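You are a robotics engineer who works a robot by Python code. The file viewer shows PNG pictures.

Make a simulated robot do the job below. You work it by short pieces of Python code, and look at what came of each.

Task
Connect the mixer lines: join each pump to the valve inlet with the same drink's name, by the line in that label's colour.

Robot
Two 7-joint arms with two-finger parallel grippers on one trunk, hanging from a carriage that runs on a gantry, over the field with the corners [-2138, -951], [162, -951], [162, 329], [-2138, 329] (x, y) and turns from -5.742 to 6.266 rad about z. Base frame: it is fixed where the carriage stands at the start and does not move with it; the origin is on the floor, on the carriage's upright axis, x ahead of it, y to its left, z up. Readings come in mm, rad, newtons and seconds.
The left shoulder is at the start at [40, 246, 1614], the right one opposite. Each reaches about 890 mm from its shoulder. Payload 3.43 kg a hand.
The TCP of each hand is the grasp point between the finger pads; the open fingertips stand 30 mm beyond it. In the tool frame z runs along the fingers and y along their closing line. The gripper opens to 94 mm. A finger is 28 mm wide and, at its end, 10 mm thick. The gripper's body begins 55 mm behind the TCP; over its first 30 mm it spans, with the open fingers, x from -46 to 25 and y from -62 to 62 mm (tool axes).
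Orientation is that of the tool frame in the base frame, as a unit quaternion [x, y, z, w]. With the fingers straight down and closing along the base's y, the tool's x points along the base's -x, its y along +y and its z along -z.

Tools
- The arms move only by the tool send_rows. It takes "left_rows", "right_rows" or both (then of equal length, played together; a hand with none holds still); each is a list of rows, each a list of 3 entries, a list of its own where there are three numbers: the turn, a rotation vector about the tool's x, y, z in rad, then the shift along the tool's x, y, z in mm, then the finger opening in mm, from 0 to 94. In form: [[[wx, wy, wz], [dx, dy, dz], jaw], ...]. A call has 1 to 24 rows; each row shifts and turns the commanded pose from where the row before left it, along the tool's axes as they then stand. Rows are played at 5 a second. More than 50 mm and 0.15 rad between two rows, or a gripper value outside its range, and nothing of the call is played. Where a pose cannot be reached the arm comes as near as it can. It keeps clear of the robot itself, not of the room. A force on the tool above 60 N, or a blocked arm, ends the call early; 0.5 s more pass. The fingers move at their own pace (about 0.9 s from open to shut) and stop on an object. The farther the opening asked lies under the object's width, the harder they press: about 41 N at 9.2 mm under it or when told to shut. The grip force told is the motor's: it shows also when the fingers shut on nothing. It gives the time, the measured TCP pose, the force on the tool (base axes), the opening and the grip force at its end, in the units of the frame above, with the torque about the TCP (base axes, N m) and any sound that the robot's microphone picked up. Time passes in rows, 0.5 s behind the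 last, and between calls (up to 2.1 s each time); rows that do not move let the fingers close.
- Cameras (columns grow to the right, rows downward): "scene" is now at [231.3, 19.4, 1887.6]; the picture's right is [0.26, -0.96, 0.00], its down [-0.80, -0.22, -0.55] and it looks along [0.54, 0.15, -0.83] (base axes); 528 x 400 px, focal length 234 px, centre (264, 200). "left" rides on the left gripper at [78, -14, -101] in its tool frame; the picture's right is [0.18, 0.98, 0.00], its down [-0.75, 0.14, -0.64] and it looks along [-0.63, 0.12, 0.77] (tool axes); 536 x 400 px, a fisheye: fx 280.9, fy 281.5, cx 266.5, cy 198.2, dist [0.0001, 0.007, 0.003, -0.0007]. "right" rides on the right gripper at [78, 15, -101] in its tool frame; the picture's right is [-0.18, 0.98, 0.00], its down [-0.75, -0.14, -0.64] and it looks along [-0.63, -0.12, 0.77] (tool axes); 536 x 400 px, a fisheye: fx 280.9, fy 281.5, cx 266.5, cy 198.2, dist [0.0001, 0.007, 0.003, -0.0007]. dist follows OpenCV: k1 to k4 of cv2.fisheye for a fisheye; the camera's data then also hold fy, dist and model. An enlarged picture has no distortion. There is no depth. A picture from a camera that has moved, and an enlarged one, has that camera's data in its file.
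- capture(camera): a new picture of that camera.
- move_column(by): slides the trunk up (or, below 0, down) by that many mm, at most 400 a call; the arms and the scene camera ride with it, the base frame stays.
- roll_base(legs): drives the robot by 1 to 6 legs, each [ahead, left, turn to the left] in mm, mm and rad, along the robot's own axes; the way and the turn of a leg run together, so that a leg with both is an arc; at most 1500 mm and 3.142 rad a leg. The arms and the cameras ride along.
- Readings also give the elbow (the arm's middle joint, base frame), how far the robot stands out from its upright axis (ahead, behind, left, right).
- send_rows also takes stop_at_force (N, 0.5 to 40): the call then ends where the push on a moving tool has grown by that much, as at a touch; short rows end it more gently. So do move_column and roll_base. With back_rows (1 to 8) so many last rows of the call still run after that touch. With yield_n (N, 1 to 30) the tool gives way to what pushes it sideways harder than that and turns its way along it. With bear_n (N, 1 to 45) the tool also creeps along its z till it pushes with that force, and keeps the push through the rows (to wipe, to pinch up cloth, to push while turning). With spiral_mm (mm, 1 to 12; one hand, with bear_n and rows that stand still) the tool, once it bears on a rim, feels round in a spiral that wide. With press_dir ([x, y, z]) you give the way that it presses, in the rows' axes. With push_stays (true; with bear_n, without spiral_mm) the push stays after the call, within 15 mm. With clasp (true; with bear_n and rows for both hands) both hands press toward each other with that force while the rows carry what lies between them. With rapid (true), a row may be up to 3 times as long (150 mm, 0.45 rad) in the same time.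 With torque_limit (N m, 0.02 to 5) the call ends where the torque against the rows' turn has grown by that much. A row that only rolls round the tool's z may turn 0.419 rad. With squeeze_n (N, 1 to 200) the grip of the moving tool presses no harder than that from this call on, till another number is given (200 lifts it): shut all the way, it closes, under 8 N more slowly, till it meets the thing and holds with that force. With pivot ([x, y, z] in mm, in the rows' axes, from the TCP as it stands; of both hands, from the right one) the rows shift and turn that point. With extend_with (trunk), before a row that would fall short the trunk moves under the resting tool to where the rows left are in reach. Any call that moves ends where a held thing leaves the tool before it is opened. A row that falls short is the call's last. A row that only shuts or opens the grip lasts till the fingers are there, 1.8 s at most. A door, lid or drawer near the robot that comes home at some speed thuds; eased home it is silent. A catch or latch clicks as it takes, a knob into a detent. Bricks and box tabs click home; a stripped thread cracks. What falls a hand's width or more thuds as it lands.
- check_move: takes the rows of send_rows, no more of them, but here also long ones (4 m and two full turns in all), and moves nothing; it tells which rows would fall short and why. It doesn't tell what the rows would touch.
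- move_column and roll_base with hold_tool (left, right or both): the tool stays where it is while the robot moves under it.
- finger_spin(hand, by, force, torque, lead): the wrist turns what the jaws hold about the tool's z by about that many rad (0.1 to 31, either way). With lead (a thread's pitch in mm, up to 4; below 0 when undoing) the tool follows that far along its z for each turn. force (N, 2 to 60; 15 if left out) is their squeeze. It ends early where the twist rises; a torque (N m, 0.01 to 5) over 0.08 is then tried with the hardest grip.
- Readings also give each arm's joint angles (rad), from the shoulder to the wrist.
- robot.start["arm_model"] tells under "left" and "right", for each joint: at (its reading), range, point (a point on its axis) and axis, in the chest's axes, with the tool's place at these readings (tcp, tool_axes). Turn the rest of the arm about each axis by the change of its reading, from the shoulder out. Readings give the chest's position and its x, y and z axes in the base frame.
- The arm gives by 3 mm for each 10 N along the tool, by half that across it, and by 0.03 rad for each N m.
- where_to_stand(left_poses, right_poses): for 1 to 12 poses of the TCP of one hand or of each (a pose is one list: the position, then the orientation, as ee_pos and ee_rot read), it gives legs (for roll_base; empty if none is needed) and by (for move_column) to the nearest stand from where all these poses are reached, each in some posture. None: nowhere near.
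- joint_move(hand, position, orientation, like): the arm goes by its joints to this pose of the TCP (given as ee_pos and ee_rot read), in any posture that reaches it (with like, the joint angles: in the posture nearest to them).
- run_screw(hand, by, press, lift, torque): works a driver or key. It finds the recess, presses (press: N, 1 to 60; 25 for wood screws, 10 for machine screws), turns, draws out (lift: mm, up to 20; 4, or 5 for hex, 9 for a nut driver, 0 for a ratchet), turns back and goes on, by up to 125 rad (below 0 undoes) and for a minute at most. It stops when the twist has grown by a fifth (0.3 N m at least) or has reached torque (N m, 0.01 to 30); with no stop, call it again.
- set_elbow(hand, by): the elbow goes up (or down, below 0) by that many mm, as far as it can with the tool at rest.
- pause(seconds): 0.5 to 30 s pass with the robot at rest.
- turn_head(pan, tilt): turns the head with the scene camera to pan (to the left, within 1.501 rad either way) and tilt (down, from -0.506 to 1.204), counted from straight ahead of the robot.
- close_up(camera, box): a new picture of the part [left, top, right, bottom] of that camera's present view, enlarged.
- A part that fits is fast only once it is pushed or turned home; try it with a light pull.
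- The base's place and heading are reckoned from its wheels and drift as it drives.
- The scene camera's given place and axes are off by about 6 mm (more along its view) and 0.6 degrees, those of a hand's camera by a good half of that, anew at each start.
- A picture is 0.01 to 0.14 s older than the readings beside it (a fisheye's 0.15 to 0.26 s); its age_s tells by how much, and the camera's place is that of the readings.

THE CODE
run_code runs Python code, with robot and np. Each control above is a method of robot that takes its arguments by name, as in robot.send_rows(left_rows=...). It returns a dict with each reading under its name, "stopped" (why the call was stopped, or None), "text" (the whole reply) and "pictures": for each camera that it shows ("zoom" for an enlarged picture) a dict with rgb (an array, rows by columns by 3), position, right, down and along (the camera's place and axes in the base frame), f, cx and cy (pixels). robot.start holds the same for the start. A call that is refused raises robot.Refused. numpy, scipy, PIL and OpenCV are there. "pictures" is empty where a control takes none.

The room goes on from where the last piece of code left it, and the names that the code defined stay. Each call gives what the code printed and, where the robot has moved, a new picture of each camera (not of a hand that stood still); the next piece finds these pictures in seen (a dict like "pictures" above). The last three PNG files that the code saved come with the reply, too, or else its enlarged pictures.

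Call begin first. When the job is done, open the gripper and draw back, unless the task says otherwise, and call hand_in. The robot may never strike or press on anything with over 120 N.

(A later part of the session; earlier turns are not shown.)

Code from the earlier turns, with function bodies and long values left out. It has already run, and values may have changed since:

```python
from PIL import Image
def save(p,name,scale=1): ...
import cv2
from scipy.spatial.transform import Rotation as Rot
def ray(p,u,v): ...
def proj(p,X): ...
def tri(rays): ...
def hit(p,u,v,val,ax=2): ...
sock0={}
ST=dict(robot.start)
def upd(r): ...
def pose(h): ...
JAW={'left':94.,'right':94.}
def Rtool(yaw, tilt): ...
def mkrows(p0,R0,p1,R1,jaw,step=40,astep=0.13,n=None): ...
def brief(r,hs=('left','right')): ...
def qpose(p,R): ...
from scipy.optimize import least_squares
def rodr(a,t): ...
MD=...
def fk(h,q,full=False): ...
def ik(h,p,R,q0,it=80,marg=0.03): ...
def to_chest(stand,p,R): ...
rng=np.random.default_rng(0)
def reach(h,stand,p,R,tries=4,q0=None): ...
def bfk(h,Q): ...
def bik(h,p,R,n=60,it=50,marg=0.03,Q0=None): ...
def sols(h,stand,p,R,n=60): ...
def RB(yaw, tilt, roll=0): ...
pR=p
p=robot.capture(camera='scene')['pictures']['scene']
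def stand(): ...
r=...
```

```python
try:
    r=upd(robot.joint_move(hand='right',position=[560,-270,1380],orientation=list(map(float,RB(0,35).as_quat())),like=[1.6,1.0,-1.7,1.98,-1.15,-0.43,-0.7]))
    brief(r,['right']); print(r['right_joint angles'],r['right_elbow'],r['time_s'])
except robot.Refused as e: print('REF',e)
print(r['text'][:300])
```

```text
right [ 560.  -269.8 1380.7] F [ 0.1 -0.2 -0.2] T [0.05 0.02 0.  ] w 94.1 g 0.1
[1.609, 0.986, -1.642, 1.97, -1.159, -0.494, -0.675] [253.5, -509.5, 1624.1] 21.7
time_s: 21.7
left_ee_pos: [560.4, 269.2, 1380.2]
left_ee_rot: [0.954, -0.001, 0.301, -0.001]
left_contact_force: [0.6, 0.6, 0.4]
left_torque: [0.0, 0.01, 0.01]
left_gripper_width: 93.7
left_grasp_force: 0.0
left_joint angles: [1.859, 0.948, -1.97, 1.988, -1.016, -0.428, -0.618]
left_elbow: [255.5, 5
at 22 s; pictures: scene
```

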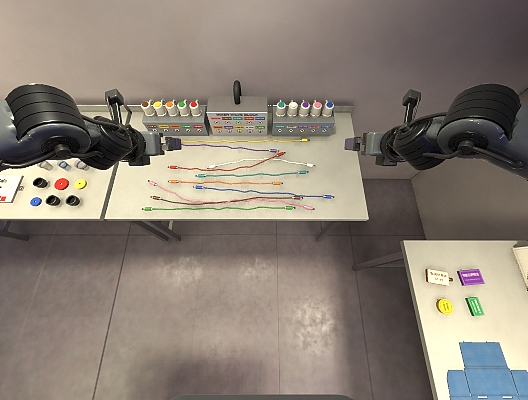

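```python
def send(h,rows,**kw):
    return upd(robot.send_rows(**{h+'_rows':rows},**kw))
def goto(h,p,R=None,jaw=None,step=40,astep=0.13,check=True,quiet=False,**kw):
    p0,R0=pose(h)
    if R is None: R=R0
    if jaw is not None: JAW[h]=jaw
    rows=mkrows(p0,R0,p,R,JAW[h],step,astep)
    for i in range(0,len(rows),24):
        ch=rows[i:i+24]
        if check:
            c=robot.check_move(**{h+'_rows':ch})
            if not okcheck(c): raise RuntimeError('check: '+c['text'])
        r=send(h,ch,**kw)
        if r.get('stopped'): print('STOPPED',r['stopped']); break
    p1,R1=pose(h)
    if not quiet: print(h,'at',p1,'err',p1-np.array(p),'ang',round(float(np.degrees((R1.inv()*R).magnitude())),2),'F',np.array(r[h+'_contact_force']),'w',r[h+'_gripper_width'])
    return r
sc=robot.capture(camera='scene')['pictures']['scene']; print(sc['position'])
P=np.array([500,20,1440.]); los=P-sc['position']; los/=np.linalg.norm(los)
zt=np.array([0,-1.,0]); zt-=los*(zt@los); zt/=np.linalg.norm(zt); yt=los; xt=np.cross(yt,zt)
Rs=Rot.from_matrix(np.c_[xt,yt,zt]); print(Rs.as_matrix())
p0,R0=pose('left')
for Rr in (Rs,Rs*Rot.from_rotvec([0,0,np.pi])):
    c=robot.check_move(left_rows=mkrows(p0,R0,P,Rr,94)[:24]); print({k:v for k,v in c.items() if k!='pictures'})
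```

```text
[ 218.     0.  1875.1]
[[-0.84  0.54  0.02]
 [ 0.    0.04 -1.  ]
 [-0.54 -0.84 -0.03]]
{'stopped': None, 'text': 'left hand would fall short: row 14, 15, 16, 17, 18, 19, 20, 21, 22, 23, 24 (row 14: joint 3, 7 at its end (1 is at the shoulder); short by 7.0 mm and 0.07 rad; another posture of the arm reaches the last pose; with extend_with the robot looks for a place from which the rows are in reach)', 'left hand would fall short': 'row 14, 15, 16, 17, 18, 19, 20, 21, 22, 23, 24 (row 14: joint 3, 7 at its end (1 is at the shoulder); short by 7.0 mm and 0.07 rad; another posture of the arm reaches the last pose; with extend_with the robot looks for a place from which the rows are in reach)'}
{'stopped': None, 'text': 'every row is in reach', 'every row is in reach': ''}
at 22 s; pictures: scene
```

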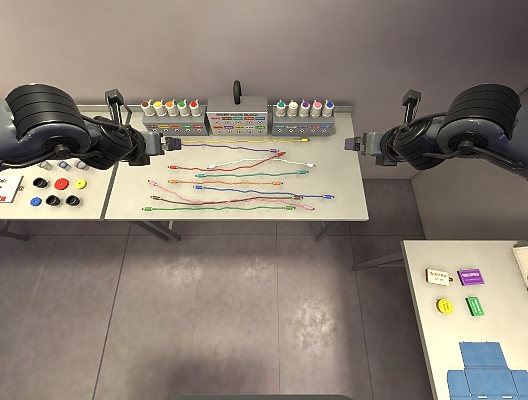

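```python
def okcheck(c): return 'every row is in reach' in c['text']
from PIL import ImageDraw
Rs2=Rs*Rot.from_rotvec([0,0,np.pi])
goto('left',P,Rs2,jaw=0)
def zoom_at(cam,X,half,base=None):
    b=base or robot.capture(camera=cam)['pictures'][cam]
    u,v=proj(b,X)[0]; W,H=b['rgb'].shape[1],b['rgb'].shape[0]; hw=half; hh=half*H/W
    u=np.clip(u,hw,W-hw); v=np.clip(v,hh,H-hh)
    return robot.close_up(camera=cam,box=[int(round(u-hw)),int(round(v-hh)),int(round(u+hw)),int(round(v+hh))])['pictures']['zoom']
def draw(p,name,scale=2,pts=(),lines=(),gain=1.0):
    im=Image.fromarray(np.clip(255*(p['rgb']/255.)**(1/gain),0,255).astype(np.uint8)); im=im.resize((int(im.width*scale),int(im.height*scale)),Image.LANCZOS); d=ImageDraw.Draw(im)
    for L in lines:
        q=(proj(p,L)+0.0)*scale; d.line([tuple(x) for x in q],fill=(0,255,255),width=1)
    for X in pts:
        u,v=(proj(p,X)[0]+0.0)*scale; d.line([(u-5,v),(u+5,v)],fill=(255,0,255)); d.line([(u,v-5),(u,v+5)],fill=(255,0,255))
    im.save(name); return im
p,R=pose('left'); T=lambda q: p+R.apply(q)
z=zoom_at('scene',T([20,0,-50]),75)
L=[[T([x,0,-150]),T([x,0,40])] for x in(-50,0,50,100)]+[[T([-60,0,zz]),T([110,0,zz])] for zz in(-150,-100,-50,0,30)]
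draw(z,'a.png',2,lines=L,gain=1.6)
z=zoom_at('scene',T([0,0,0]),40); draw(z,'b.png',2,pts=[T([14,0,30]),T([-14,0,30]),T([0,0,0])],gain=1.8)
```

```text
left at [ 499.1   22.7 1440.5] err [-0.9  2.7  0.5] ang 0.2 F [-1.   0.3  0.8] w 0.0
at 25 s; pictures: scene, left, a.png, b.png
```

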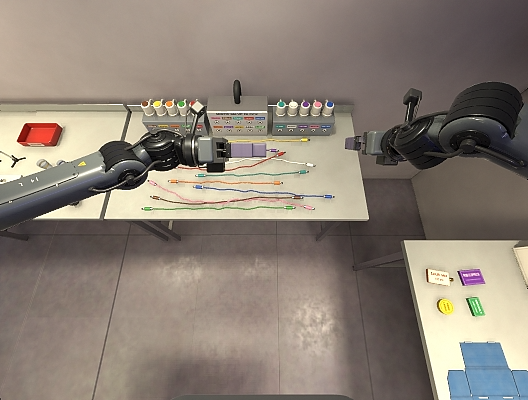

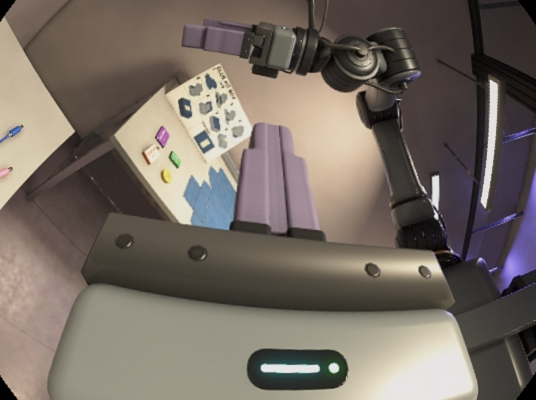

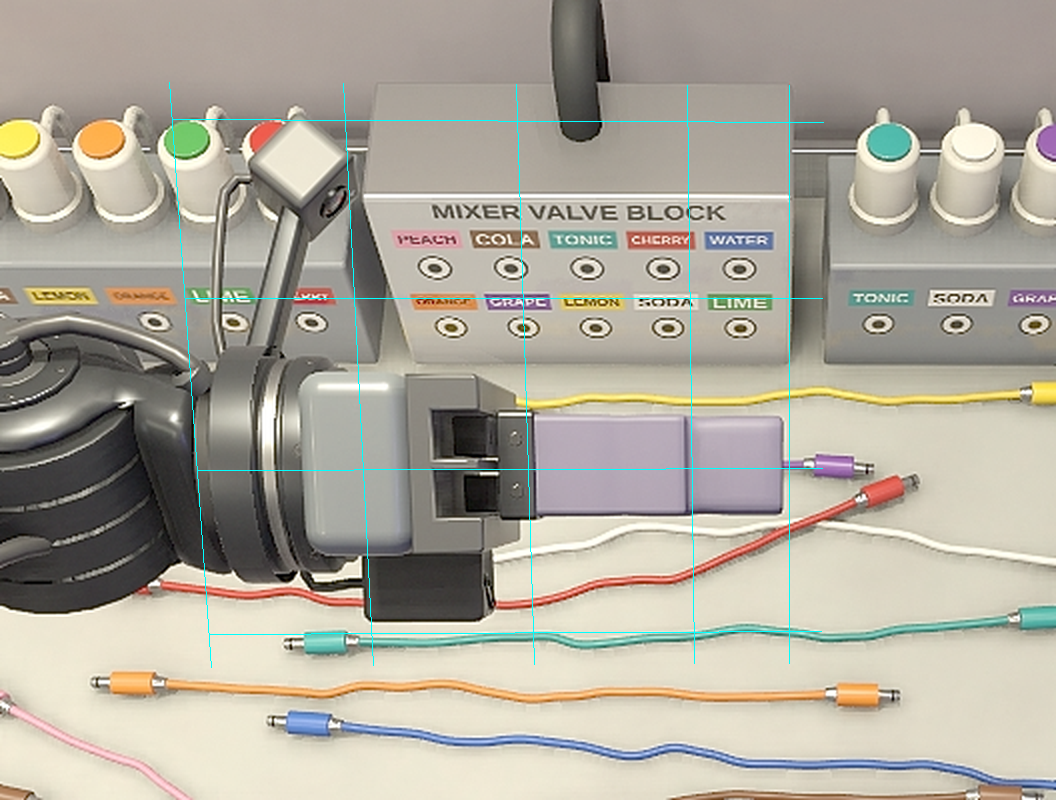

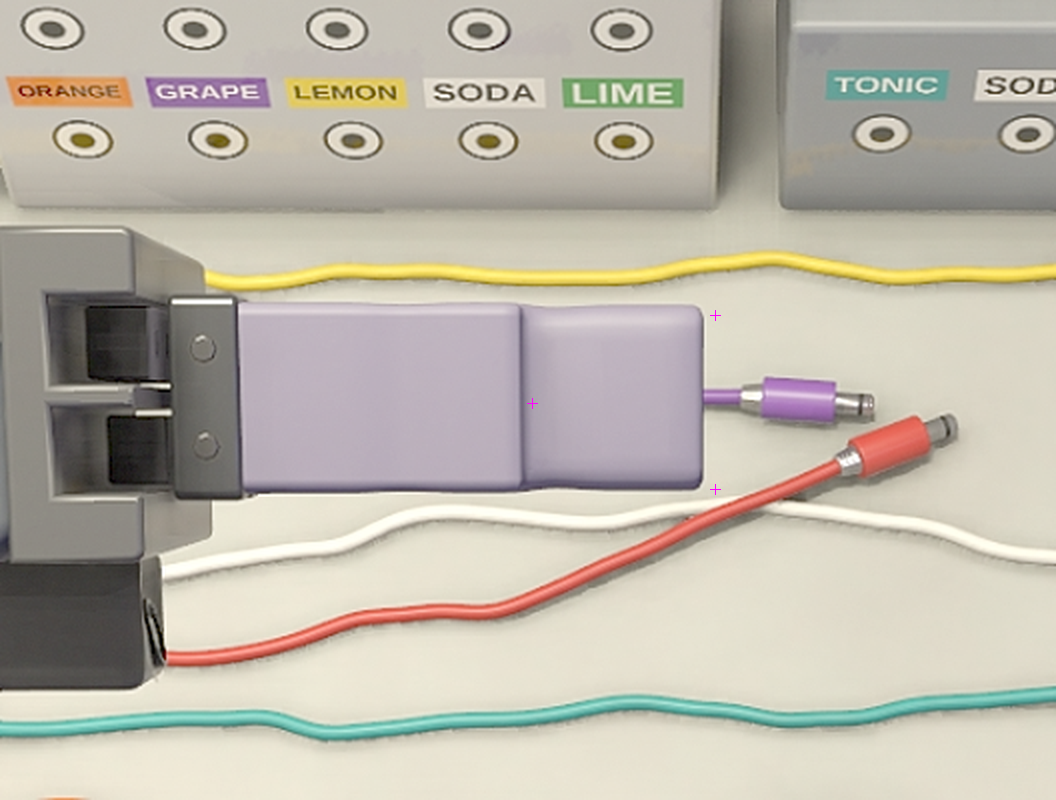

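```python
goto('left',[560,270,1380],RB(0,35),jaw=40)
def best(h,st,p,R,n=24):
    pc,Rc=to_chest(st,p,R)
    Q0=np.array([1.2,1.0,-1.5,1.2,-0.7,-0.4,-1.0])+rng.normal(0,1,(n,7))*np.array([.4,.3,.6,.3,.3,.4,1.2])
    Q,E,P=bik(h,pc,Rc,Q0=Q0,it=40); ok=E<1
    if not ok.any(): return None,-1
    rg=MD[h]['rg']; mg=np.minimum(Q-rg[:,0],rg[:,1]-Q).min(1); mg[~ok]=-1; i=mg.argmax(); return Q[i],mg[i]
for th in (-0.4,-0.7,-1.0):
  for z in (1250,1330,1400):
    st=(160,0,th,z)
    print(th,z,'ins',[round(best('left',st,[945,y,918],RB(0,25))[1],2) for y in(-100,0,150,300,400)],'+90',[round(best('left',st,[x,150,885],RB(90,25))[1],2) for x in(570,750,935)],'-90',[round(best('left',st,[x,150,885],RB(-90,25))[1],2) for x in(570,750,935)])
```

```text
left at [ 560.2  268.5 1380.5] err [ 0.2 -1.5  0.5] ang 0.32 F [ 0.  -0.6 -0.3] w 39.8
-0.4 1250 ins [np.float64(0.51), np.float64(0.46), np.float64(0.52), np.float64(0.56), np.float64(0.61)] +90 [np.float64(0.16), np.float64(0.09), np.float64(0.34)] -90 [np.float64(0.22), np.float64(0.61), np.float64(0.4)]
-0.4 1330 ins [np.float64(0.36), np.float64(0.59), np.float64(0.66), np.float64(0.68), np.float64(0.75)] +90 [np.float64(0.15), np.float64(0.19), -1] -90 [np.float64(0.39), np.float64(0.67), np.float64(0.18)]
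-0.4 1400 ins [-1, np.float64(0.41), np.float64(0.75), np.float64(0.77), np.float64(0.58)] +90 [np.float64(0.23), np.float64(0.23), -1] -90 [np.float64(0.57), np.float64(0.65), -1]
-0.7 1250 ins [np.float64(0.43), np.float64(0.41), np.float64(0.51), np.float64(0.63), np.float64(0.79)] +90 [np.float64(0.08), np.float64(0.1), np.float64(0.1)] -90 [np.float64(0.1), np.float64(0.62), np.float64(0.51)]
-0.7 1330 ins [np.float64(0.54), np.float64(0.57), np.float64(0.66), np.float64(0.82), np.float64(0.92)] +90 [np.float64(0.17), np.float64(0.18), np.float64(0.44)] -90 [np.float64(0.26), np.float64(0.71), np.float64(0.57)]
-0.7 1400 ins [np.float64(0.81), np.float64(0.81), np.float64(0.82), np.float64(0.96), np.float64(0.92)] +90 [np.float64(0.26), np.float64(0.28), np.float64(0.42)] -90 [np.float64(0.45), np.float64(0.7), np.float64(0.53)]
-1.0 1250 ins [np.float64(0.38), np.float64(0.4), np.float64(0.69), np.float64(0.54), np.float64(0.57)] +90 [-1, np.float64(0.08), np.float64(0.08)] -90 [np.float64(0.06), np.float64(0.46), np.float64(0.77)]
-1.0 1330 ins [np.float64(0.56), np.float64(0.63), np.float64(0.85), np.float64(0.72), np.float64(0.78)] +90 [np.float64(0.18), np.float64(0.15), np.float64(0.26)] -90 [np.float64(0.26), np.float64(0.67), np.float64(0.75)]
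-1.0 1400 ins [np.float64(0.69), np.float64(0.79), np.float64(0.99), np.float64(0.91), np.float64(0.93)] +90 [np.float64(0.36), np.float64(0.37), np.float64(0.48)] -90 [np.float64(0.45), np.float64(0.84), np.float64(0.85)]
at 28 s; pictures: scene, left
```

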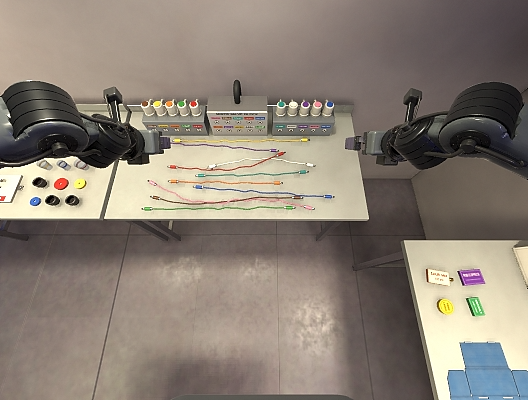

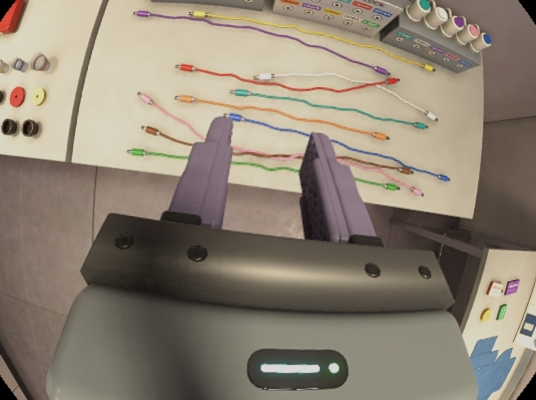

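```python
print('card',hit(pR,552/1.6,345/1.6,852),hit(pR,445/1.6,322/1.6,852)); 
c=hit(pR,552/1.6,345/1.6,852); print(hit(pR,560/1.6,260/1.6,c[1]-50,1))
r=upd(robot.roll_base(legs=[[160,150,0],[0,0,-0.8]])); print(r['stopped'],r['robot x, y, heading'],r['chest position'])
r=upd(robot.move_column(by=-230)); print(r['stopped'])
r=upd(robot.turn_head(pan=0.8,tilt=0.9)); print(r['text'])
```

```text
card [  -35.15 -1071.88   852.  ] [  370.48 -1080.41   852.  ]
[   23.35 -1121.88  1188.95]
None [157.3, 148.0, -0.812] [158.5, 147.6, 1612.3]
None
time_s: 36.5
left_ee_pos: [740.4, -69.5, 1152.3]
left_ee_rot: [0.877, -0.375, 0.276, 0.118]
left_contact_force: [0.8, -1.0, 0.6]
left_torque: [0.0, 0.02, -0.02]
left_gripper_width: 39.8
left_grasp_force: 0.1
left_joint angles: [1.873, 0.944, -1.979, 1.986, -1.016, -0.415, -0.613]
left_elbow: [697.9, 312.2, 1438.7]
right_ee_pos: [351.4, -442.4, 1149.4]
right_ee_rot: [0.876, -0.377, 0.276, 0.117]
right_contact_force: [0.1, -0.4, 0.2]
right_torque: [0.0, 0.01, 0.0]
right_gripper_width: 94.1
right_grasp_force: 0.1
right_joint angles: [1.593, 0.988, -1.621, 1.97, -1.168, -0.497, -0.677]
right_elbow: [-36.4, -390.1, 1387.3]
trunk travel left (down, up): [-535.0, 246.0]
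robot x, y, heading: [157.3, 148.0, -0.812]
stands out: [589.0, 94.0, 582.0, 582.0]
chest position: [158.9, 147.8, 1384.9]
chest axes: [[0.6924, -0.7215, 0.0], [0.7215, 0.6924, 0.0], [0.0, 0.0, 1.0]]
head pan, tilt: [0.801, 0.902]
at 36 s; pictures: scene, right, left
```

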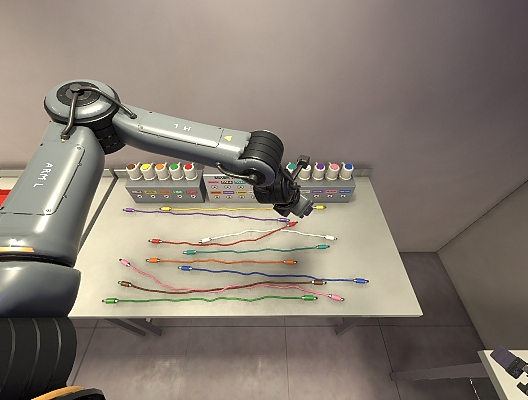

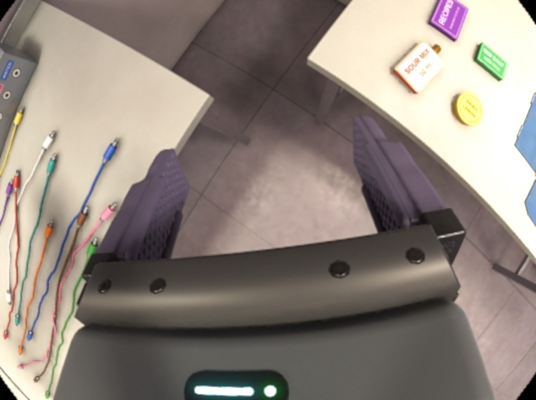

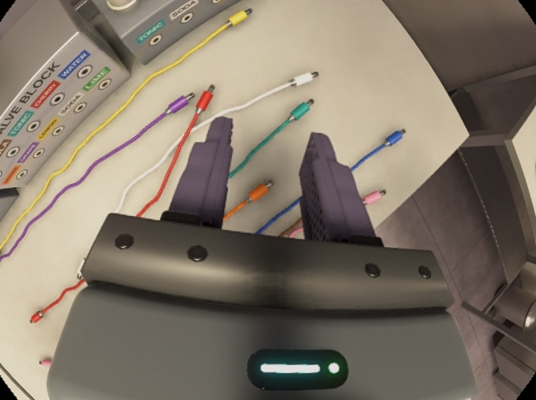

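```python
goto('left',[780,150,1100],RB(0,50),jaw=94)
goto('left',[870,135,940],RB(0,62),jaw=94)
b=robot.capture(camera='left')['pictures']['left']
z=zoom_at('left',[971,121,925],130,b); draw(z,'a.png',2,pts=[v for k,v in sock0.items() if k[0]=='V'])
z=zoom_at('left',[971,121,957],45,b); draw(z,'b.png',2)
```

```text
left at [ 780.3  151.8 1099.6] err [ 0.3  1.8 -0.4] ang 0.12 F [-0.8  0.5  0.3] w 93.7
left at [871.2 134.5 939.9] err [ 1.2 -0.5 -0.1] ang 0.26 F [-0.4  0.7  0.1] w 93.7
at 40 s; pictures: scene, left, a.png, b.png
```

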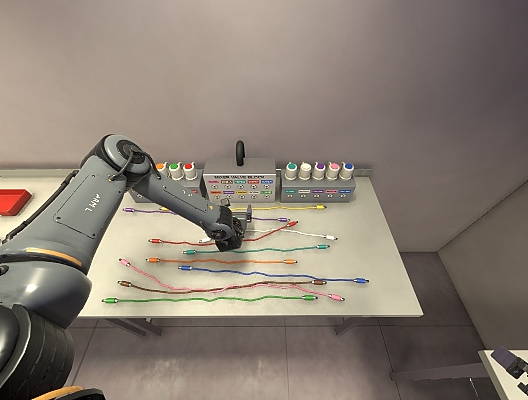

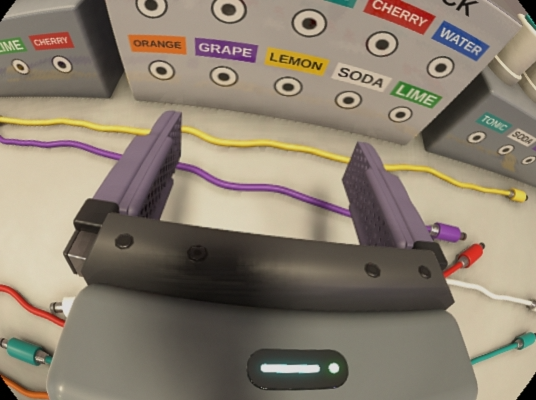

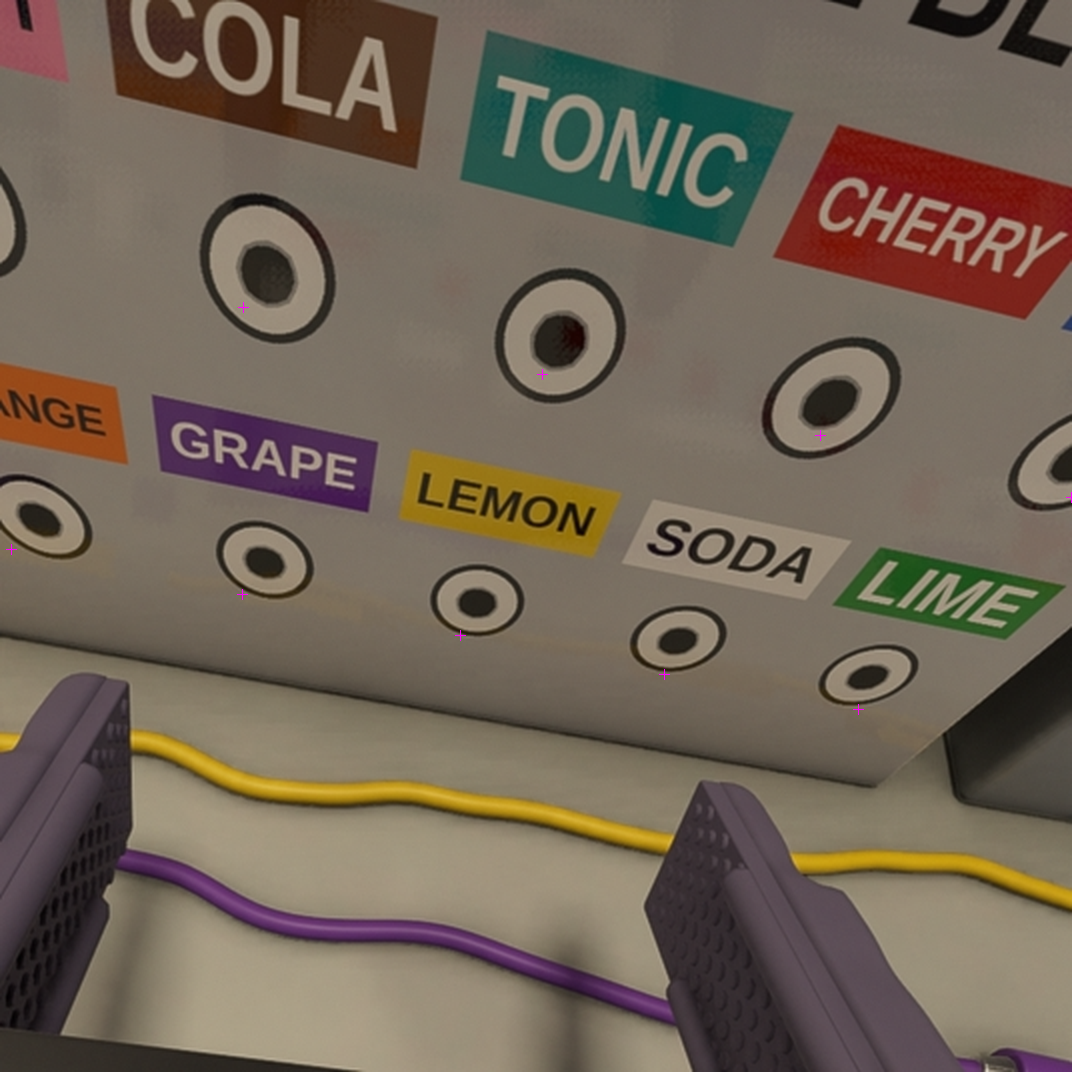

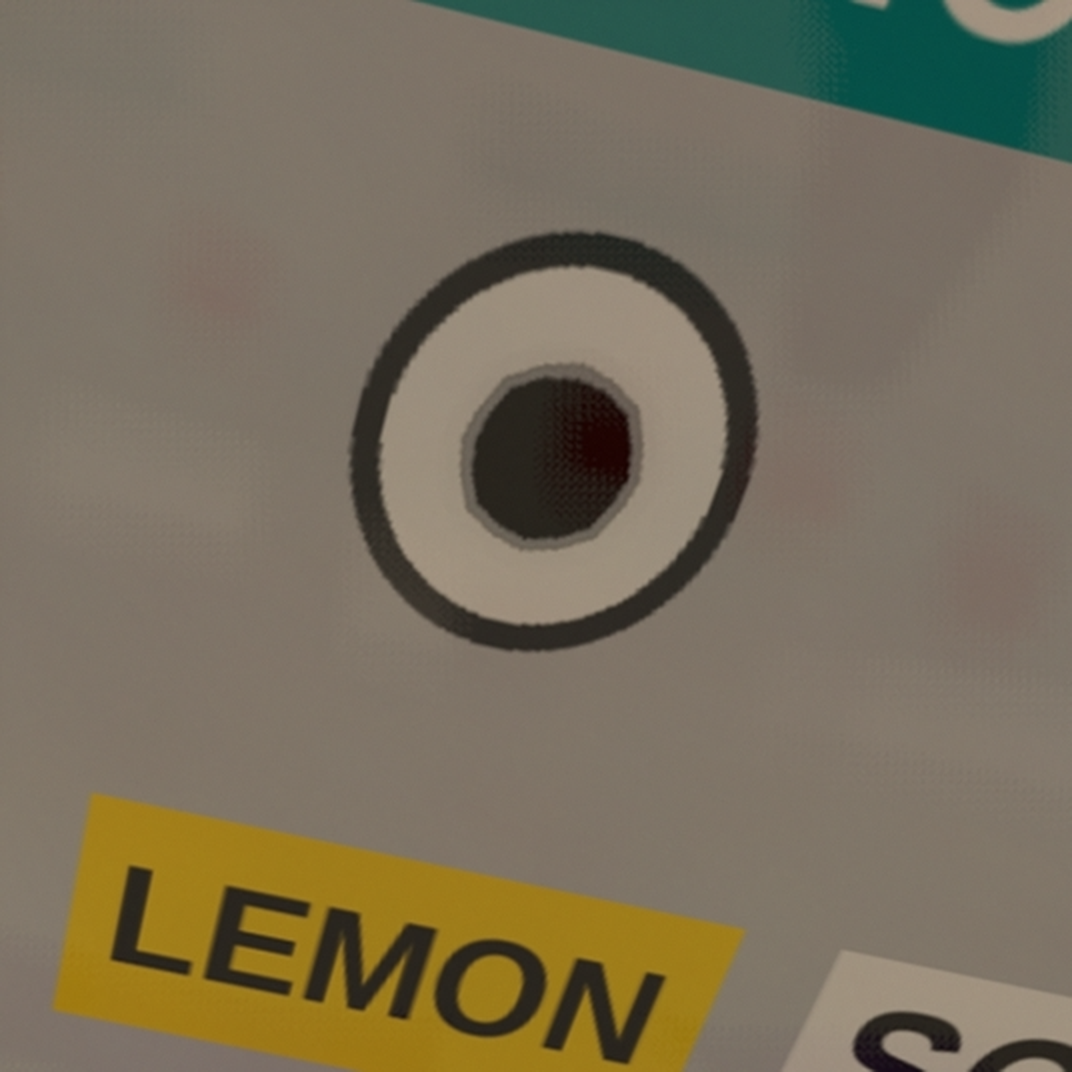

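```python
def snap(h='left',wait=0.5):
    if wait: upd(robot.pause(seconds=wait))
    p=robot.capture(camera=h)['pictures'][h]; p=dict(p); p['tp'],p['tR']=pose(h); p['h']=h; return p
views=[]
for P,(yaw,tilt,roll) in [([870,135,945],(0,62,0)),([880,60,990],(0,50,0)),([870,100,980],(35,50,0)),([870,190,980],(-35,50,0)),([900,170,950],(0,35,0)),([860,200,1000],(0,55,25)),([860,260,1000],(0,55,-25)),([880,380,950],(0,50,0)),([870,420,970],(30,50,0)),([870,490,970],(-30,50,0)),([900,470,950],(0,35,0))]:
    try:
        goto('left',P,RB(yaw,tilt,roll)); views.append(snap())
    except RuntimeError as e: print(e)
W=np.zeros((1200,536*4,3),np.uint8)
for i,v in enumerate(views): W[400*(i//4):400*(i//4)+400,536*(i%4):536*(i%4)+536]=v['rgb']
Image.fromarray(W).save('a.png')
for v in views[:4]: print(v['tR'].inv().apply(v['position']-v['tp']),v['tR'].inv().apply(v['right']),v['tR'].inv().apply(v['along']))
```

```text
left at [868.9 133.8 944.2] err [-1.1 -1.2 -0.8] ang 0.26 F [ 0.1 -0.2  0.7] w 93.7
left at [878.2  60.  989.8] err [-1.8  0.  -0.2] ang 0.49 F [-0.4  0.8 -0.7] w 93.7
left at [869.8  99.3 979.5] err [-0.2 -0.7 -0.5] ang 0.29 F [ 0.1 -0.1  0.8] w 93.7
left at [870.  190.  980.3] err [0.  0.  0.3] ang 0.51 F [ 0.6  0.  -0.6] w 93.7
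left at [900.  169.8 952.2] err [ 0.  -0.2  2.2] ang 0.41 F [ 0.1  0.  -0.1] w 93.7
left at [862.7 201.  998.9] err [ 2.7  1.  -1.1] ang 0.23 F [ 0.6 -0.4  0.1] w 93.7
left at [ 859.   258.8 1000.5] err [-1.  -1.2  0.5] ang 0.29 F [0.  0.3 0.8] w 93.7
left at [878.1 380.6 948.3] err [-1.9  0.6 -1.7] ang 0.26 F [-0.4 -0.3  0.1] w 93.7
left at [869.4 419.6 971.8] err [-0.6 -0.4  1.8] ang 0.38 F [-0.1  0.1  0.6] w 93.7
left at [870.7 490.5 969.8] err [ 0.7  0.5 -0.2] ang 0.37 F [-0.7  0.5  0.3] w 93.7
left at [899.5 470.6 950.3] err [-0.5  0.6  0.3] ang 0.23 F [-0.2 -0.6 -0.2] w 93.7
[  77.86  -14.69 -100.77] [0.19 0.98 0.  ] [-0.63  0.12  0.77]
[  79.27  -14.32 -100.31] [0.18 0.98 0.  ] [-0.63  0.12  0.77]
[  79.13  -14.04 -100.24] [0.18 0.98 0.  ] [-0.63  0.12  0.77]
[  78.28  -13.26 -100.11] [0.18 0.98 0.  ] [-0.63  0.12  0.77]
at 63 s; pictures: scene, left
```

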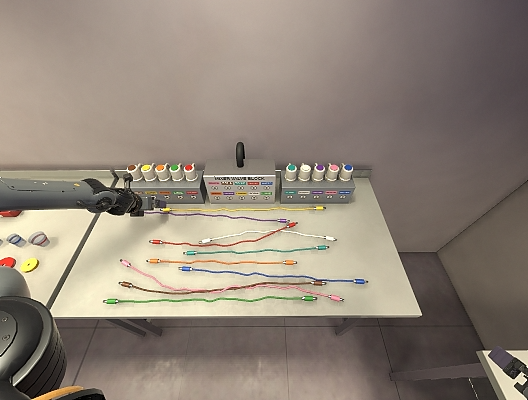

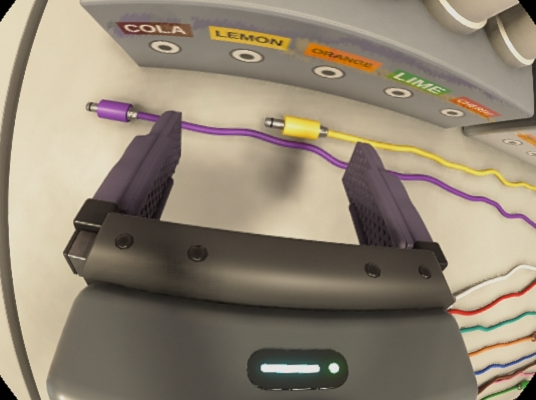

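```python
def rect(p,C,U,V,hu,hv,res=0.25):
    a=np.arange(-hu,hu+1e-6,res); b=np.arange(-hv,hv+1e-6,res); A,B=np.meshgrid(a,b)
    X=np.array(C,float)+A[...,None]*np.array(U,float)+B[...,None]*np.array(V,float)
    q=proj(p,X.reshape(-1,3)).reshape(A.shape+(2,)).astype(np.float32)
    return cv2.remap(p['rgb'],q[...,0],q[...,1],cv2.INTER_CUBIC,borderValue=0)
def ringT(res=0.25):
    a=np.arange(-13,13+1e-6,res); r=np.hypot(*np.meshgrid(a,a))
    T=np.where(r<4.4,0.1,np.where(r<9.8,1.0,np.where(r<11.5,0.15,0.65))).astype(np.float32)
    return cv2.GaussianBlur(T,(0,0),0.6/res)
RT=ringT()
def findsock(p,C,search=12):
    uv=proj(p,C)[0]; H,W=p['rgb'].shape[:2]
    if not(8<uv[0]<W-8 and 6<uv[1]<H-6): return None
    im=rect(p,C,[0,-1,0],[0,0,-1],13+search,13+search).astype(np.float32).mean(2)
    m=cv2.matchTemplate(im,RT,cv2.TM_CCOEFF_NORMED); j,i=np.unravel_index(m.argmax(),m.shape)
    if min(i,j)<1 or i>m.shape[1]-2 or j>m.shape[0]-2: return None
    di=0.5*(m[j,i-1]-m[j,i+1])/(m[j,i-1]-2*m[j,i]+m[j,i+1]); dj=0.5*(m[j-1,i]-m[j+1,i])/(m[j-1,i]-2*m[j,i]+m[j+1,i])
    X=np.array(C,float)+np.array([0,-((i+di)*0.25-search),-((j+dj)*0.25-search)])
    return proj(p,X)[0],float(m[j,i]),X
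obs=[]
for vi,v in enumerate(views):
    s=''
    for k,C in sock0.items():
        f=findsock(v,C+[0,-2,7])
        if f and f[1]>0.7: obs.append((vi,k,f[0])); s+=' %s %.2f'%(k,f[1])
    print(vi,s)
def corr(p,x):
    A=np.array([p['right'],p['down'],p['along']]).T; q=dict(p)
    A2=A@Rot.from_rotvec(x[3:6]).as_matrix(); q['position']=p['position']+A@x[:3]; q['right'],q['down'],q['along']=A2.T
    return q
names=sorted({o[1] for o in obs if sum(1 for q in obs if q[1]==o[1])>=2}); obs=[o for o in obs if o[1] in names]
def res(x):
    S=x[6:].reshape(-1,3); cv_=[corr(v,x) for v in views]
    return np.concatenate([proj(cv_[vi],S[names.index(k)])[0]-uv for vi,k,uv in obs]+[x[:3]/10])
x0=np.r_[np.zeros(6),np.array([sock0[k] for k in names]).ravel()]
s=least_squares(res,x0,loss='soft_l1',x_scale=np.r_[1,1,1,.005,.005,.005,np.ones(len(x0)-6)])
print(s.x[:3],np.degrees(s.x[3:6]),'rms',np.sqrt((s.fun**2).mean()))
for k,X in zip(names,s.x[6:].reshape(-1,3)): print(k,X)
rr=s.fun[:-3].reshape(-1,2)
for vi in range(len(views)): print(vi,np.mean([r for r,o in zip(rr,obs) if o[0]==vi],0))
```

```text
0  Pcherry 0.93 Vtonic 0.75 Vcherry 0.75 Vwater 0.76 Vorange 0.81 Vgrape 0.79 Vlemon 0.77 Vsoda 0.76 Vlime 0.76
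1 
2  Vtonic 0.74 Vcherry 0.72 Vwater 0.72 Vorange 0.79 Vgrape 0.78
3  Pcherry 0.89 Vpeach 0.72 Vcola 0.71 Vorange 0.76
4 
5  Vpeach 0.76 Vcola 0.74 Vtonic 0.73 Vcherry 0.74
6  Porange 0.95 Plime 0.94 Pcherry 0.93 Vpeach 0.80 Vcola 0.78 Vorange 0.79 Vgrape 0.80
7  Plemon 0.87 Porange 0.86 Pcherry 0.84
8  Pcola 0.89 Plemon 0.88 Pcherry 0.87
9  Pcola 0.85
10 
[-4.23  5.27  2.09] [-0.18  0.7   0.79] rms 0.5339916997219407
Pcherry [977.8  320.92 897.36]
Pcola [977.73 544.93 898.79]
Plemon [975.86 488.3  901.51]
Porange [981.74 435.42 891.85]
Vcherry [978.24  66.62 954.68]
Vcola [974.38 171.93 957.89]
Vgrape [976.9  171.11 893.9 ]
Vorange [976.51 222.38 894.1 ]
Vpeach [974.81 223.03 957.4 ]
Vtonic [978.78 119.33 954.45]
Vwater [978.1   13.81 954.72]
0 [0.26 0.43]
numpy/_core/fromnumeric.py:3860: RuntimeWarning: Mean of empty slice.
  return _methods._mean(a, axis=axis, dtype=dtype,
numpy/_core/_methods.py:144: RuntimeWarning: invalid value encountered in scalar divide
  ret = ret.dtype.type(ret / rcount)
1 nan
2 [-0.49  0.15]
3 [-0.52  0.05]
4 nan
5 [0.28 0.03]
6 [ 0.44 -0.96]
7 [0.02 0.25]
8 [-0.35  0.42]
9 [-0.17 -0.8 ]
10 nan
at 63 s; pictures: none, as the robot has not moved
```

```python
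def ringT(bg,res=0.25):
    a=np.arange(-13,13+1e-6,res); r=np.hypot(*np.meshgrid(a,a))
    T=np.where(r<4.4,0.15,np.where(r<9.8,1.0,np.where(r<11.5,0.2,bg))).astype(np.float32)
    return cv2.GaussianBlur(T,(0,0),0.6/res)
RTs={'V':ringT(0.85),'P':ringT(0.55)}
def findsock(p,k,C,search=12):
    uv=proj(p,C)[0]; H,W=p['rgb'].shape[:2]
    if not(8<uv[0]<W-8 and 6<uv[1]<H-6): return None
    im=rect(p,C,[0,-1,0],[0,0,-1],13+search,13+search).astype(np.float32).mean(2)
    m=cv2.matchTemplate(im,RTs[k[0]],cv2.TM_CCOEFF_NORMED); j,i=np.unravel_index(m.argmax(),m.shape)
    if min(i,j)<1 or i>m.shape[1]-2 or j>m.shape[0]-2: return None
    di=0.5*(m[j,i-1]-m[j,i+1])/(m[j,i-1]-2*m[j,i]+m[j,i+1]); dj=0.5*(m[j-1,i]-m[j+1,i])/(m[j-1,i]-2*m[j,i]+m[j+1,i])
    X=np.array(C,float)+np.array([0,-((i+di)*0.25-search),-((j+dj)*0.25-search)])
    return proj(p,X)[0],float(m[j,i]),X
def fit(views,sk,xc,thr=0.75,verbose=True):
    obs=[]
    for vi,v in enumerate(views):
        s=''
        for k,C in sk.items():
            f=findsock(corr(v,xc),k,C)
            if f and f[1]>thr: obs.append((vi,k,f[0])); s+=' %s %.2f'%(k,f[1])
        if verbose: print(vi,s)
    names=sorted({o[1] for o in obs if sum(1 for q in obs if q[1]==o[1])>=2}); obs=[o for o in obs if o[1] in names]
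    def res(x):
        S=x[6:].reshape(-1,3); cv_=[corr(v,x) for v in views]
        return np.concatenate([proj(cv_[vi],S[names.index(k)])[0]-uv for vi,k,uv in obs]+[x[:3]/10])
    x0=np.r_[xc,np.array([sk[k] for k in names]).ravel()]
    s=least_squares(res,x0,loss='soft_l1',x_scale=np.r_[1,1,1,.005,.005,.005,np.ones(len(x0)-6)])
    print(s.x[:3],np.degrees(s.x[3:6]),'rms',np.sqrt((s.fun**2).mean()))
    out=dict(zip(names,s.x[6:].reshape(-1,3)))
    if verbose:
        for k,X in out.items(): print(k,X)
        rr=s.fun[:-3].reshape(-1,2)
        for vi in range(len(views)):
            a=[r for r,o in zip(rr,obs) if o[0]==vi]
            if a: print(vi,np.mean(a,0),np.std(a,0))
    return s.x[:6],out,obs
sk={k:v+[6,-3,-1] for k,v in sock0.items()}
xc,sk1,obs=fit(views,sk,s.x[:6])
```

```text
0  Ptonic 0.94 Psoda 0.92 Pgrape 0.90 Plime 0.95 Pcherry 0.97 Vtonic 0.97 Vcherry 0.97 Vwater 0.96 Vorange 0.97 Vgrape 0.98 Vlemon 0.97 Vsoda 0.97 Vlime 0.96
1  Ptonic 0.93 Psoda 0.91 Pgrape 0.88 Ppeach 0.81 Pcherry 0.93 Vpeach 0.96 Vcola 0.96 Vtonic 0.97 Vcherry 0.97 Vwater 0.97 Vorange 0.92 Vgrape 0.93 Vlemon 0.94 Vsoda 0.94 Vlime 0.94
2  Ptonic 0.93 Psoda 0.92 Pgrape 0.89 Ppeach 0.86 Vcola 0.80 Vtonic 0.97 Vcherry 0.97 Vwater 0.96 Vorange 0.94 Vgrape 0.96 Vlemon 0.95
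3  Ptonic 0.84 Psoda 0.78 Plime 0.79 Pcherry 0.96 Vpeach 0.97 Vcola 0.97 Vtonic 0.96 Vorange 0.93 Vgrape 0.95 Vlemon 0.93 Vsoda 0.91 Vlime 0.86
4  Plime 0.90 Pcherry 0.94 Vcola 0.94 Vtonic 0.93 Vcherry 0.91 Vwater 0.87 Vorange 0.92 Vgrape 0.93 Vlemon 0.91 Vsoda 0.87 Vlime 0.80
5  Pcola 0.81 Plemon 0.85 Porange 0.90 Plime 0.83 Pcherry 0.94 Vpeach 0.98 Vcola 0.97 Vtonic 0.97 Vcherry 0.96 Vwater 0.79 Vorange 0.94 Vgrape 0.96 Vlemon 0.95 Vsoda 0.94 Vlime 0.92
6  Porange 0.97 Plime 0.98 Pcherry 0.98 Vpeach 0.97 Vcola 0.95 Vtonic 0.93 Vcherry 0.88 Vwater 0.84 Vorange 0.94 Vgrape 0.92 Vlemon 0.89
7  Pcola 0.96 Plemon 0.97 Porange 0.97 Plime 0.98 Pcherry 0.97 Vpeach 0.92 Vorange 0.90 Vgrape 0.88 Vlemon 0.84
8  Pcola 0.96 Plemon 0.97 Porange 0.97 Plime 0.97 Pcherry 0.97 Vorange 0.91 Vgrape 0.88 Vlemon 0.84
9  Pcola 0.97 Plemon 0.97 Porange 0.96 Plime 0.95 Pcherry 0.93 Vtonic 0.76 Vorange 0.80
10  Pcola 0.96 Plemon 0.96 Porange 0.94 Plime 0.94 Pcherry 0.91
[-2.46  3.7   0.15] [-0.49  0.29  0.38] rms 0.6575480638095209
Pcherry [977.46 322.21 899.78]
Pcola [977.37 545.67 900.5 ]
Pgrape [ 979.89 -200.17  896.78]
Plemon [977.48 490.1  900.38]
Plime [977.58 378.22 899.53]
Porange [977.43 434.35 900.08]
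Ppeach [ 983.61 -267.14  890.66]
Psoda [ 977.77 -139.88  899.48]
Ptonic [977.84 -83.71 899.35]
Vcherry [977.34  67.83 957.52]
Vcola [977.13 171.61 957.51]
Vgrape [977.01 171.69 895.29]
Vlemon [976.97 119.94 895.34]
Vlime [977.07  16.29 895.33]
Vorange [977.2  223.48 895.08]
Vpeach [976.76 223.28 957.95]
Vsoda [977.11  68.16 895.25]
Vtonic [977.07 119.83 957.71]
Vwater [977.3   15.8  957.57]
0 [ 0.53 -0.09] [0.24 0.13]
1 [-0.12  1.3 ] [0.18 0.41]
2 [-0.22 -0.2 ] [0.25 0.28]
3 [-0.81 -0.23] [0.24 0.08]
4 [-0.12 -0.23] [0.15 0.21]
5 [0.36 0.01] [0.33 0.09]
6 [ 0.97 -1.65] [0.21 0.58]
7 [-0.14  0.17] [0.48 0.25]
8 [-0.34  0.35] [0.08 0.13]
9 [0.05 0.15] [0.16 0.35]
10 [-0.43  0.13] [0.14 0.06]
at 63 s; pictures: none, as the robot has not moved
```

```python
A_=np.mean([v['tR'].inv().apply(v['position']-v['tp']) for v in views],0)
Rm=Rot.from_matrix([v['tR'].inv().as_matrix()@np.array([v['right'],v['down'],v['along']]).T for v in views]); Rm0=Rm.mean()
print(A_,Rm0.as_matrix()); print(np.degrees((Rm0.inv()*Rm).as_rotvec())); print(np.array([v['tR'].inv().apply(v['position']-v['tp']) for v in views])-A_)
def fromtcp(v,w=1.0):
    q=dict(v); pos=v['tp']+v['tR'].apply(A_); R=v['tR']*Rm0; Rg=Rot.from_matrix(np.array([v['right'],v['down'],v['along']]).T)
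    q['position']=w*pos+(1-w)*v['position']; R=Rg*Rot.from_rotvec(w*(Rg.inv()*R).as_rotvec()); q['right'],q['down'],q['along']=R.as_matrix().T; return q
sk={k:np.array([977.3,v[1],v[2]]) for k,v in sk1.items()}; sk['Ppeach']=np.array([977.5,-252,899.5]); sk['Pgrape']=np.array([977.5,-196,899.5]); sk['Pwater']=np.array([977.5,-308,899.5])
for w in (0,0.5,1):
    x_,o_,_=fit([fromtcp(v,w) for v in views],sk,xc,thr=0.85,verbose=False); print(w,o_['Vlemon'],o_['Plemon'])
```

```text
[  77.99  -14.09 -100.44] [[ 0.18 -0.75 -0.63]
 [ 0.98  0.14  0.12]
 [ 0.   -0.64  0.77]]
[[ 0.03 -0.08 -0.13]
 [ 0.1   0.03  0.03]
 [-0.07  0.02  0.03]
 [-0.09 -0.01 -0.01]
 [ 0.02  0.09  0.02]
 [-0.03 -0.14  0.04]
 [ 0.11 -0.13 -0.08]
 [-0.02  0.04  0.16]
 [-0.07 -0.02 -0.05]
 [-0.05  0.14 -0.01]
 [ 0.06  0.05 -0.  ]]
[[-0.13 -0.61 -0.33]
 [ 1.28 -0.23  0.13]
 [ 1.14  0.05  0.2 ]
 [ 0.29  0.82  0.33]
 [ 0.02 -0.46  0.58]
 [-1.03  0.19 -1.11]
 [-2.37 -0.01 -0.23]
 [ 0.92 -0.5  -1.68]
 [ 0.59  0.8   1.09]
 [-0.77 -0.86  0.55]
 [ 0.05  0.81  0.46]]
[-2.57  3.93  0.31] [-0.44  0.32  0.38] rms 0.670644462635348
0 [976.94 119.92 895.31] [977.26 490.07 900.6 ]
[-1.51  3.51 -0.48] [-0.56  0.22  0.41] rms 0.3469560408332772
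0.5 [977.05 119.12 895.63] [977.51 489.55 900.76]
[-0.75  2.84 -1.35] [-0.72  0.14  0.45] rms 0.4116724431231606
1 [977.35 118.49 895.62] [977.89 489.26 900.83]
at 63 s; pictures: none, as the robot has not moved
```

```python
xc,sk2,_=fit([fromtcp(v,0.65) for v in views],sk,xc,thr=0.85,verbose=False)
for k in sorted(sk2): print(k,sk2[k])
def cal(v): return corr(fromtcp(v,0.65),xc)
def bestpose(v):
    q=fromtcp(v,0.65); R=Rot.from_matrix(np.array([q['right'],q['down'],q['along']]).T)*Rm0.inv(); return q['position']-R.apply(A_),R
goto('left',[850,530,960],RB(0,25),jaw=0)
goto('left',[850,530,900],RB(0,25))
r=goto('left',[850,530,878],RB(0,25),stop_at_force=2,step=5); print(r['text'][:500])
r=upd(robot.pause(seconds=0.5)); brief(r,['left'])
p,R=pose('left'); print('lowest corner',p+R.apply([-14,0,30]))
v=snap(wait=0); p,R=bestpose(v); print(p+R.apply([-14,0,30]))
goto('left',[850,530,930],RB(0,25))
v=snap(); c=cal(v); p,R=bestpose(v)
draw(c,'a.png',3,pts=[p+R.apply(q) for q in([14,0,30],[14,10,30],[14,-10,30],[14,0,0],[14,0,-40])])
```

```text
[-1.22  3.34 -0.73] [-0.6   0.19  0.42] rms 0.31123037559595357
Pcherry [977.52 321.41 900.49]
Pcola [977.64 545.24 900.87]
Pgrape [ 977.87 -198.4   898.65]
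Plemon [977.62 489.42 900.78]
Plime [977.66 377.45 900.38]
Porange [977.69 433.49 900.36]
Psoda [ 977.52 -141.03  899.37]
Ptonic [976.95 -84.04 900.17]
Vcherry [976.97  66.91 958.58]
Vcola [977.16 170.66 958.46]
Vgrape [977.22 170.72 895.62]
Vlemon [977.09 118.9  895.71]
Vlime [977.15  15.18 895.55]
Vorange [977.39 222.6  895.48]
Vpeach [977.3  222.64 958.3 ]
Vsoda [976.93  67.17 895.96]
Vtonic [977.07 118.75 958.47]
Vwater [976.71  15.04 958.65]
left at [851.1 527.5 958.7] err [ 1.1 -2.5 -1.3] ang 0.21 F [-0.4 -0.4 -0.5] w 0.2
left at [851.8 533.3 900.7] err [1.8 3.3 0.7] ang 0.51 F [-0.2 -0.7 -0.2] w 0.2
STOPPED stopped in row 5 (left hand): the force on the tool changed by as much as was asked; the commanded pose now lies on the row's line, as far along as the tool got
left at [848.5 528.4 883.6] err [-1.5 -1.6  5.6] ang 0.39 F [0.5 0.2 0.2] w 0.2
time_s: 66.4
left_ee_pos: [848.5, 528.4, 883.6]
left_ee_rot: [0.976, 0.001, 0.219, 0.002]
left_contact_force: [0.5, 0.2, 0.2]
left_torque: [0.02, 0.0, -0.04]
left_gripper_width: 0.2
left_grasp_force: 32.0
left_joint angles: [1.051, 1.682, -2.204, 1.414, -0.075, -0.072, -0.901]
left_elbow: [591.9, 537.9, 1373.4]
right_ee_pos: [350.8, -442.8, 1150.2]
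right_ee_rot: [0.876, -0.377, 0.276, 0.117]
right_contact_force: [-0.6, 0.1, -0.2]
right_torque: [0.03, 0.02, -0.01]
right_gripper_width: 94.1
right_
left [848.6 528.5 883.5] F [0.3 1.  0.1] T [ 0.03  0.02 -0.01] w 0.2 g 32.2
lowest corner [848.49 528.36 850.39]
[848.47 528.44 850.25]
left at [850.8 531.1 930. ] err [0.8 1.1 0. ] ang 0.37 F [-0.8  0.3 -0.2] w 0.2
at 68 s; pictures: scene, left, a.png
```

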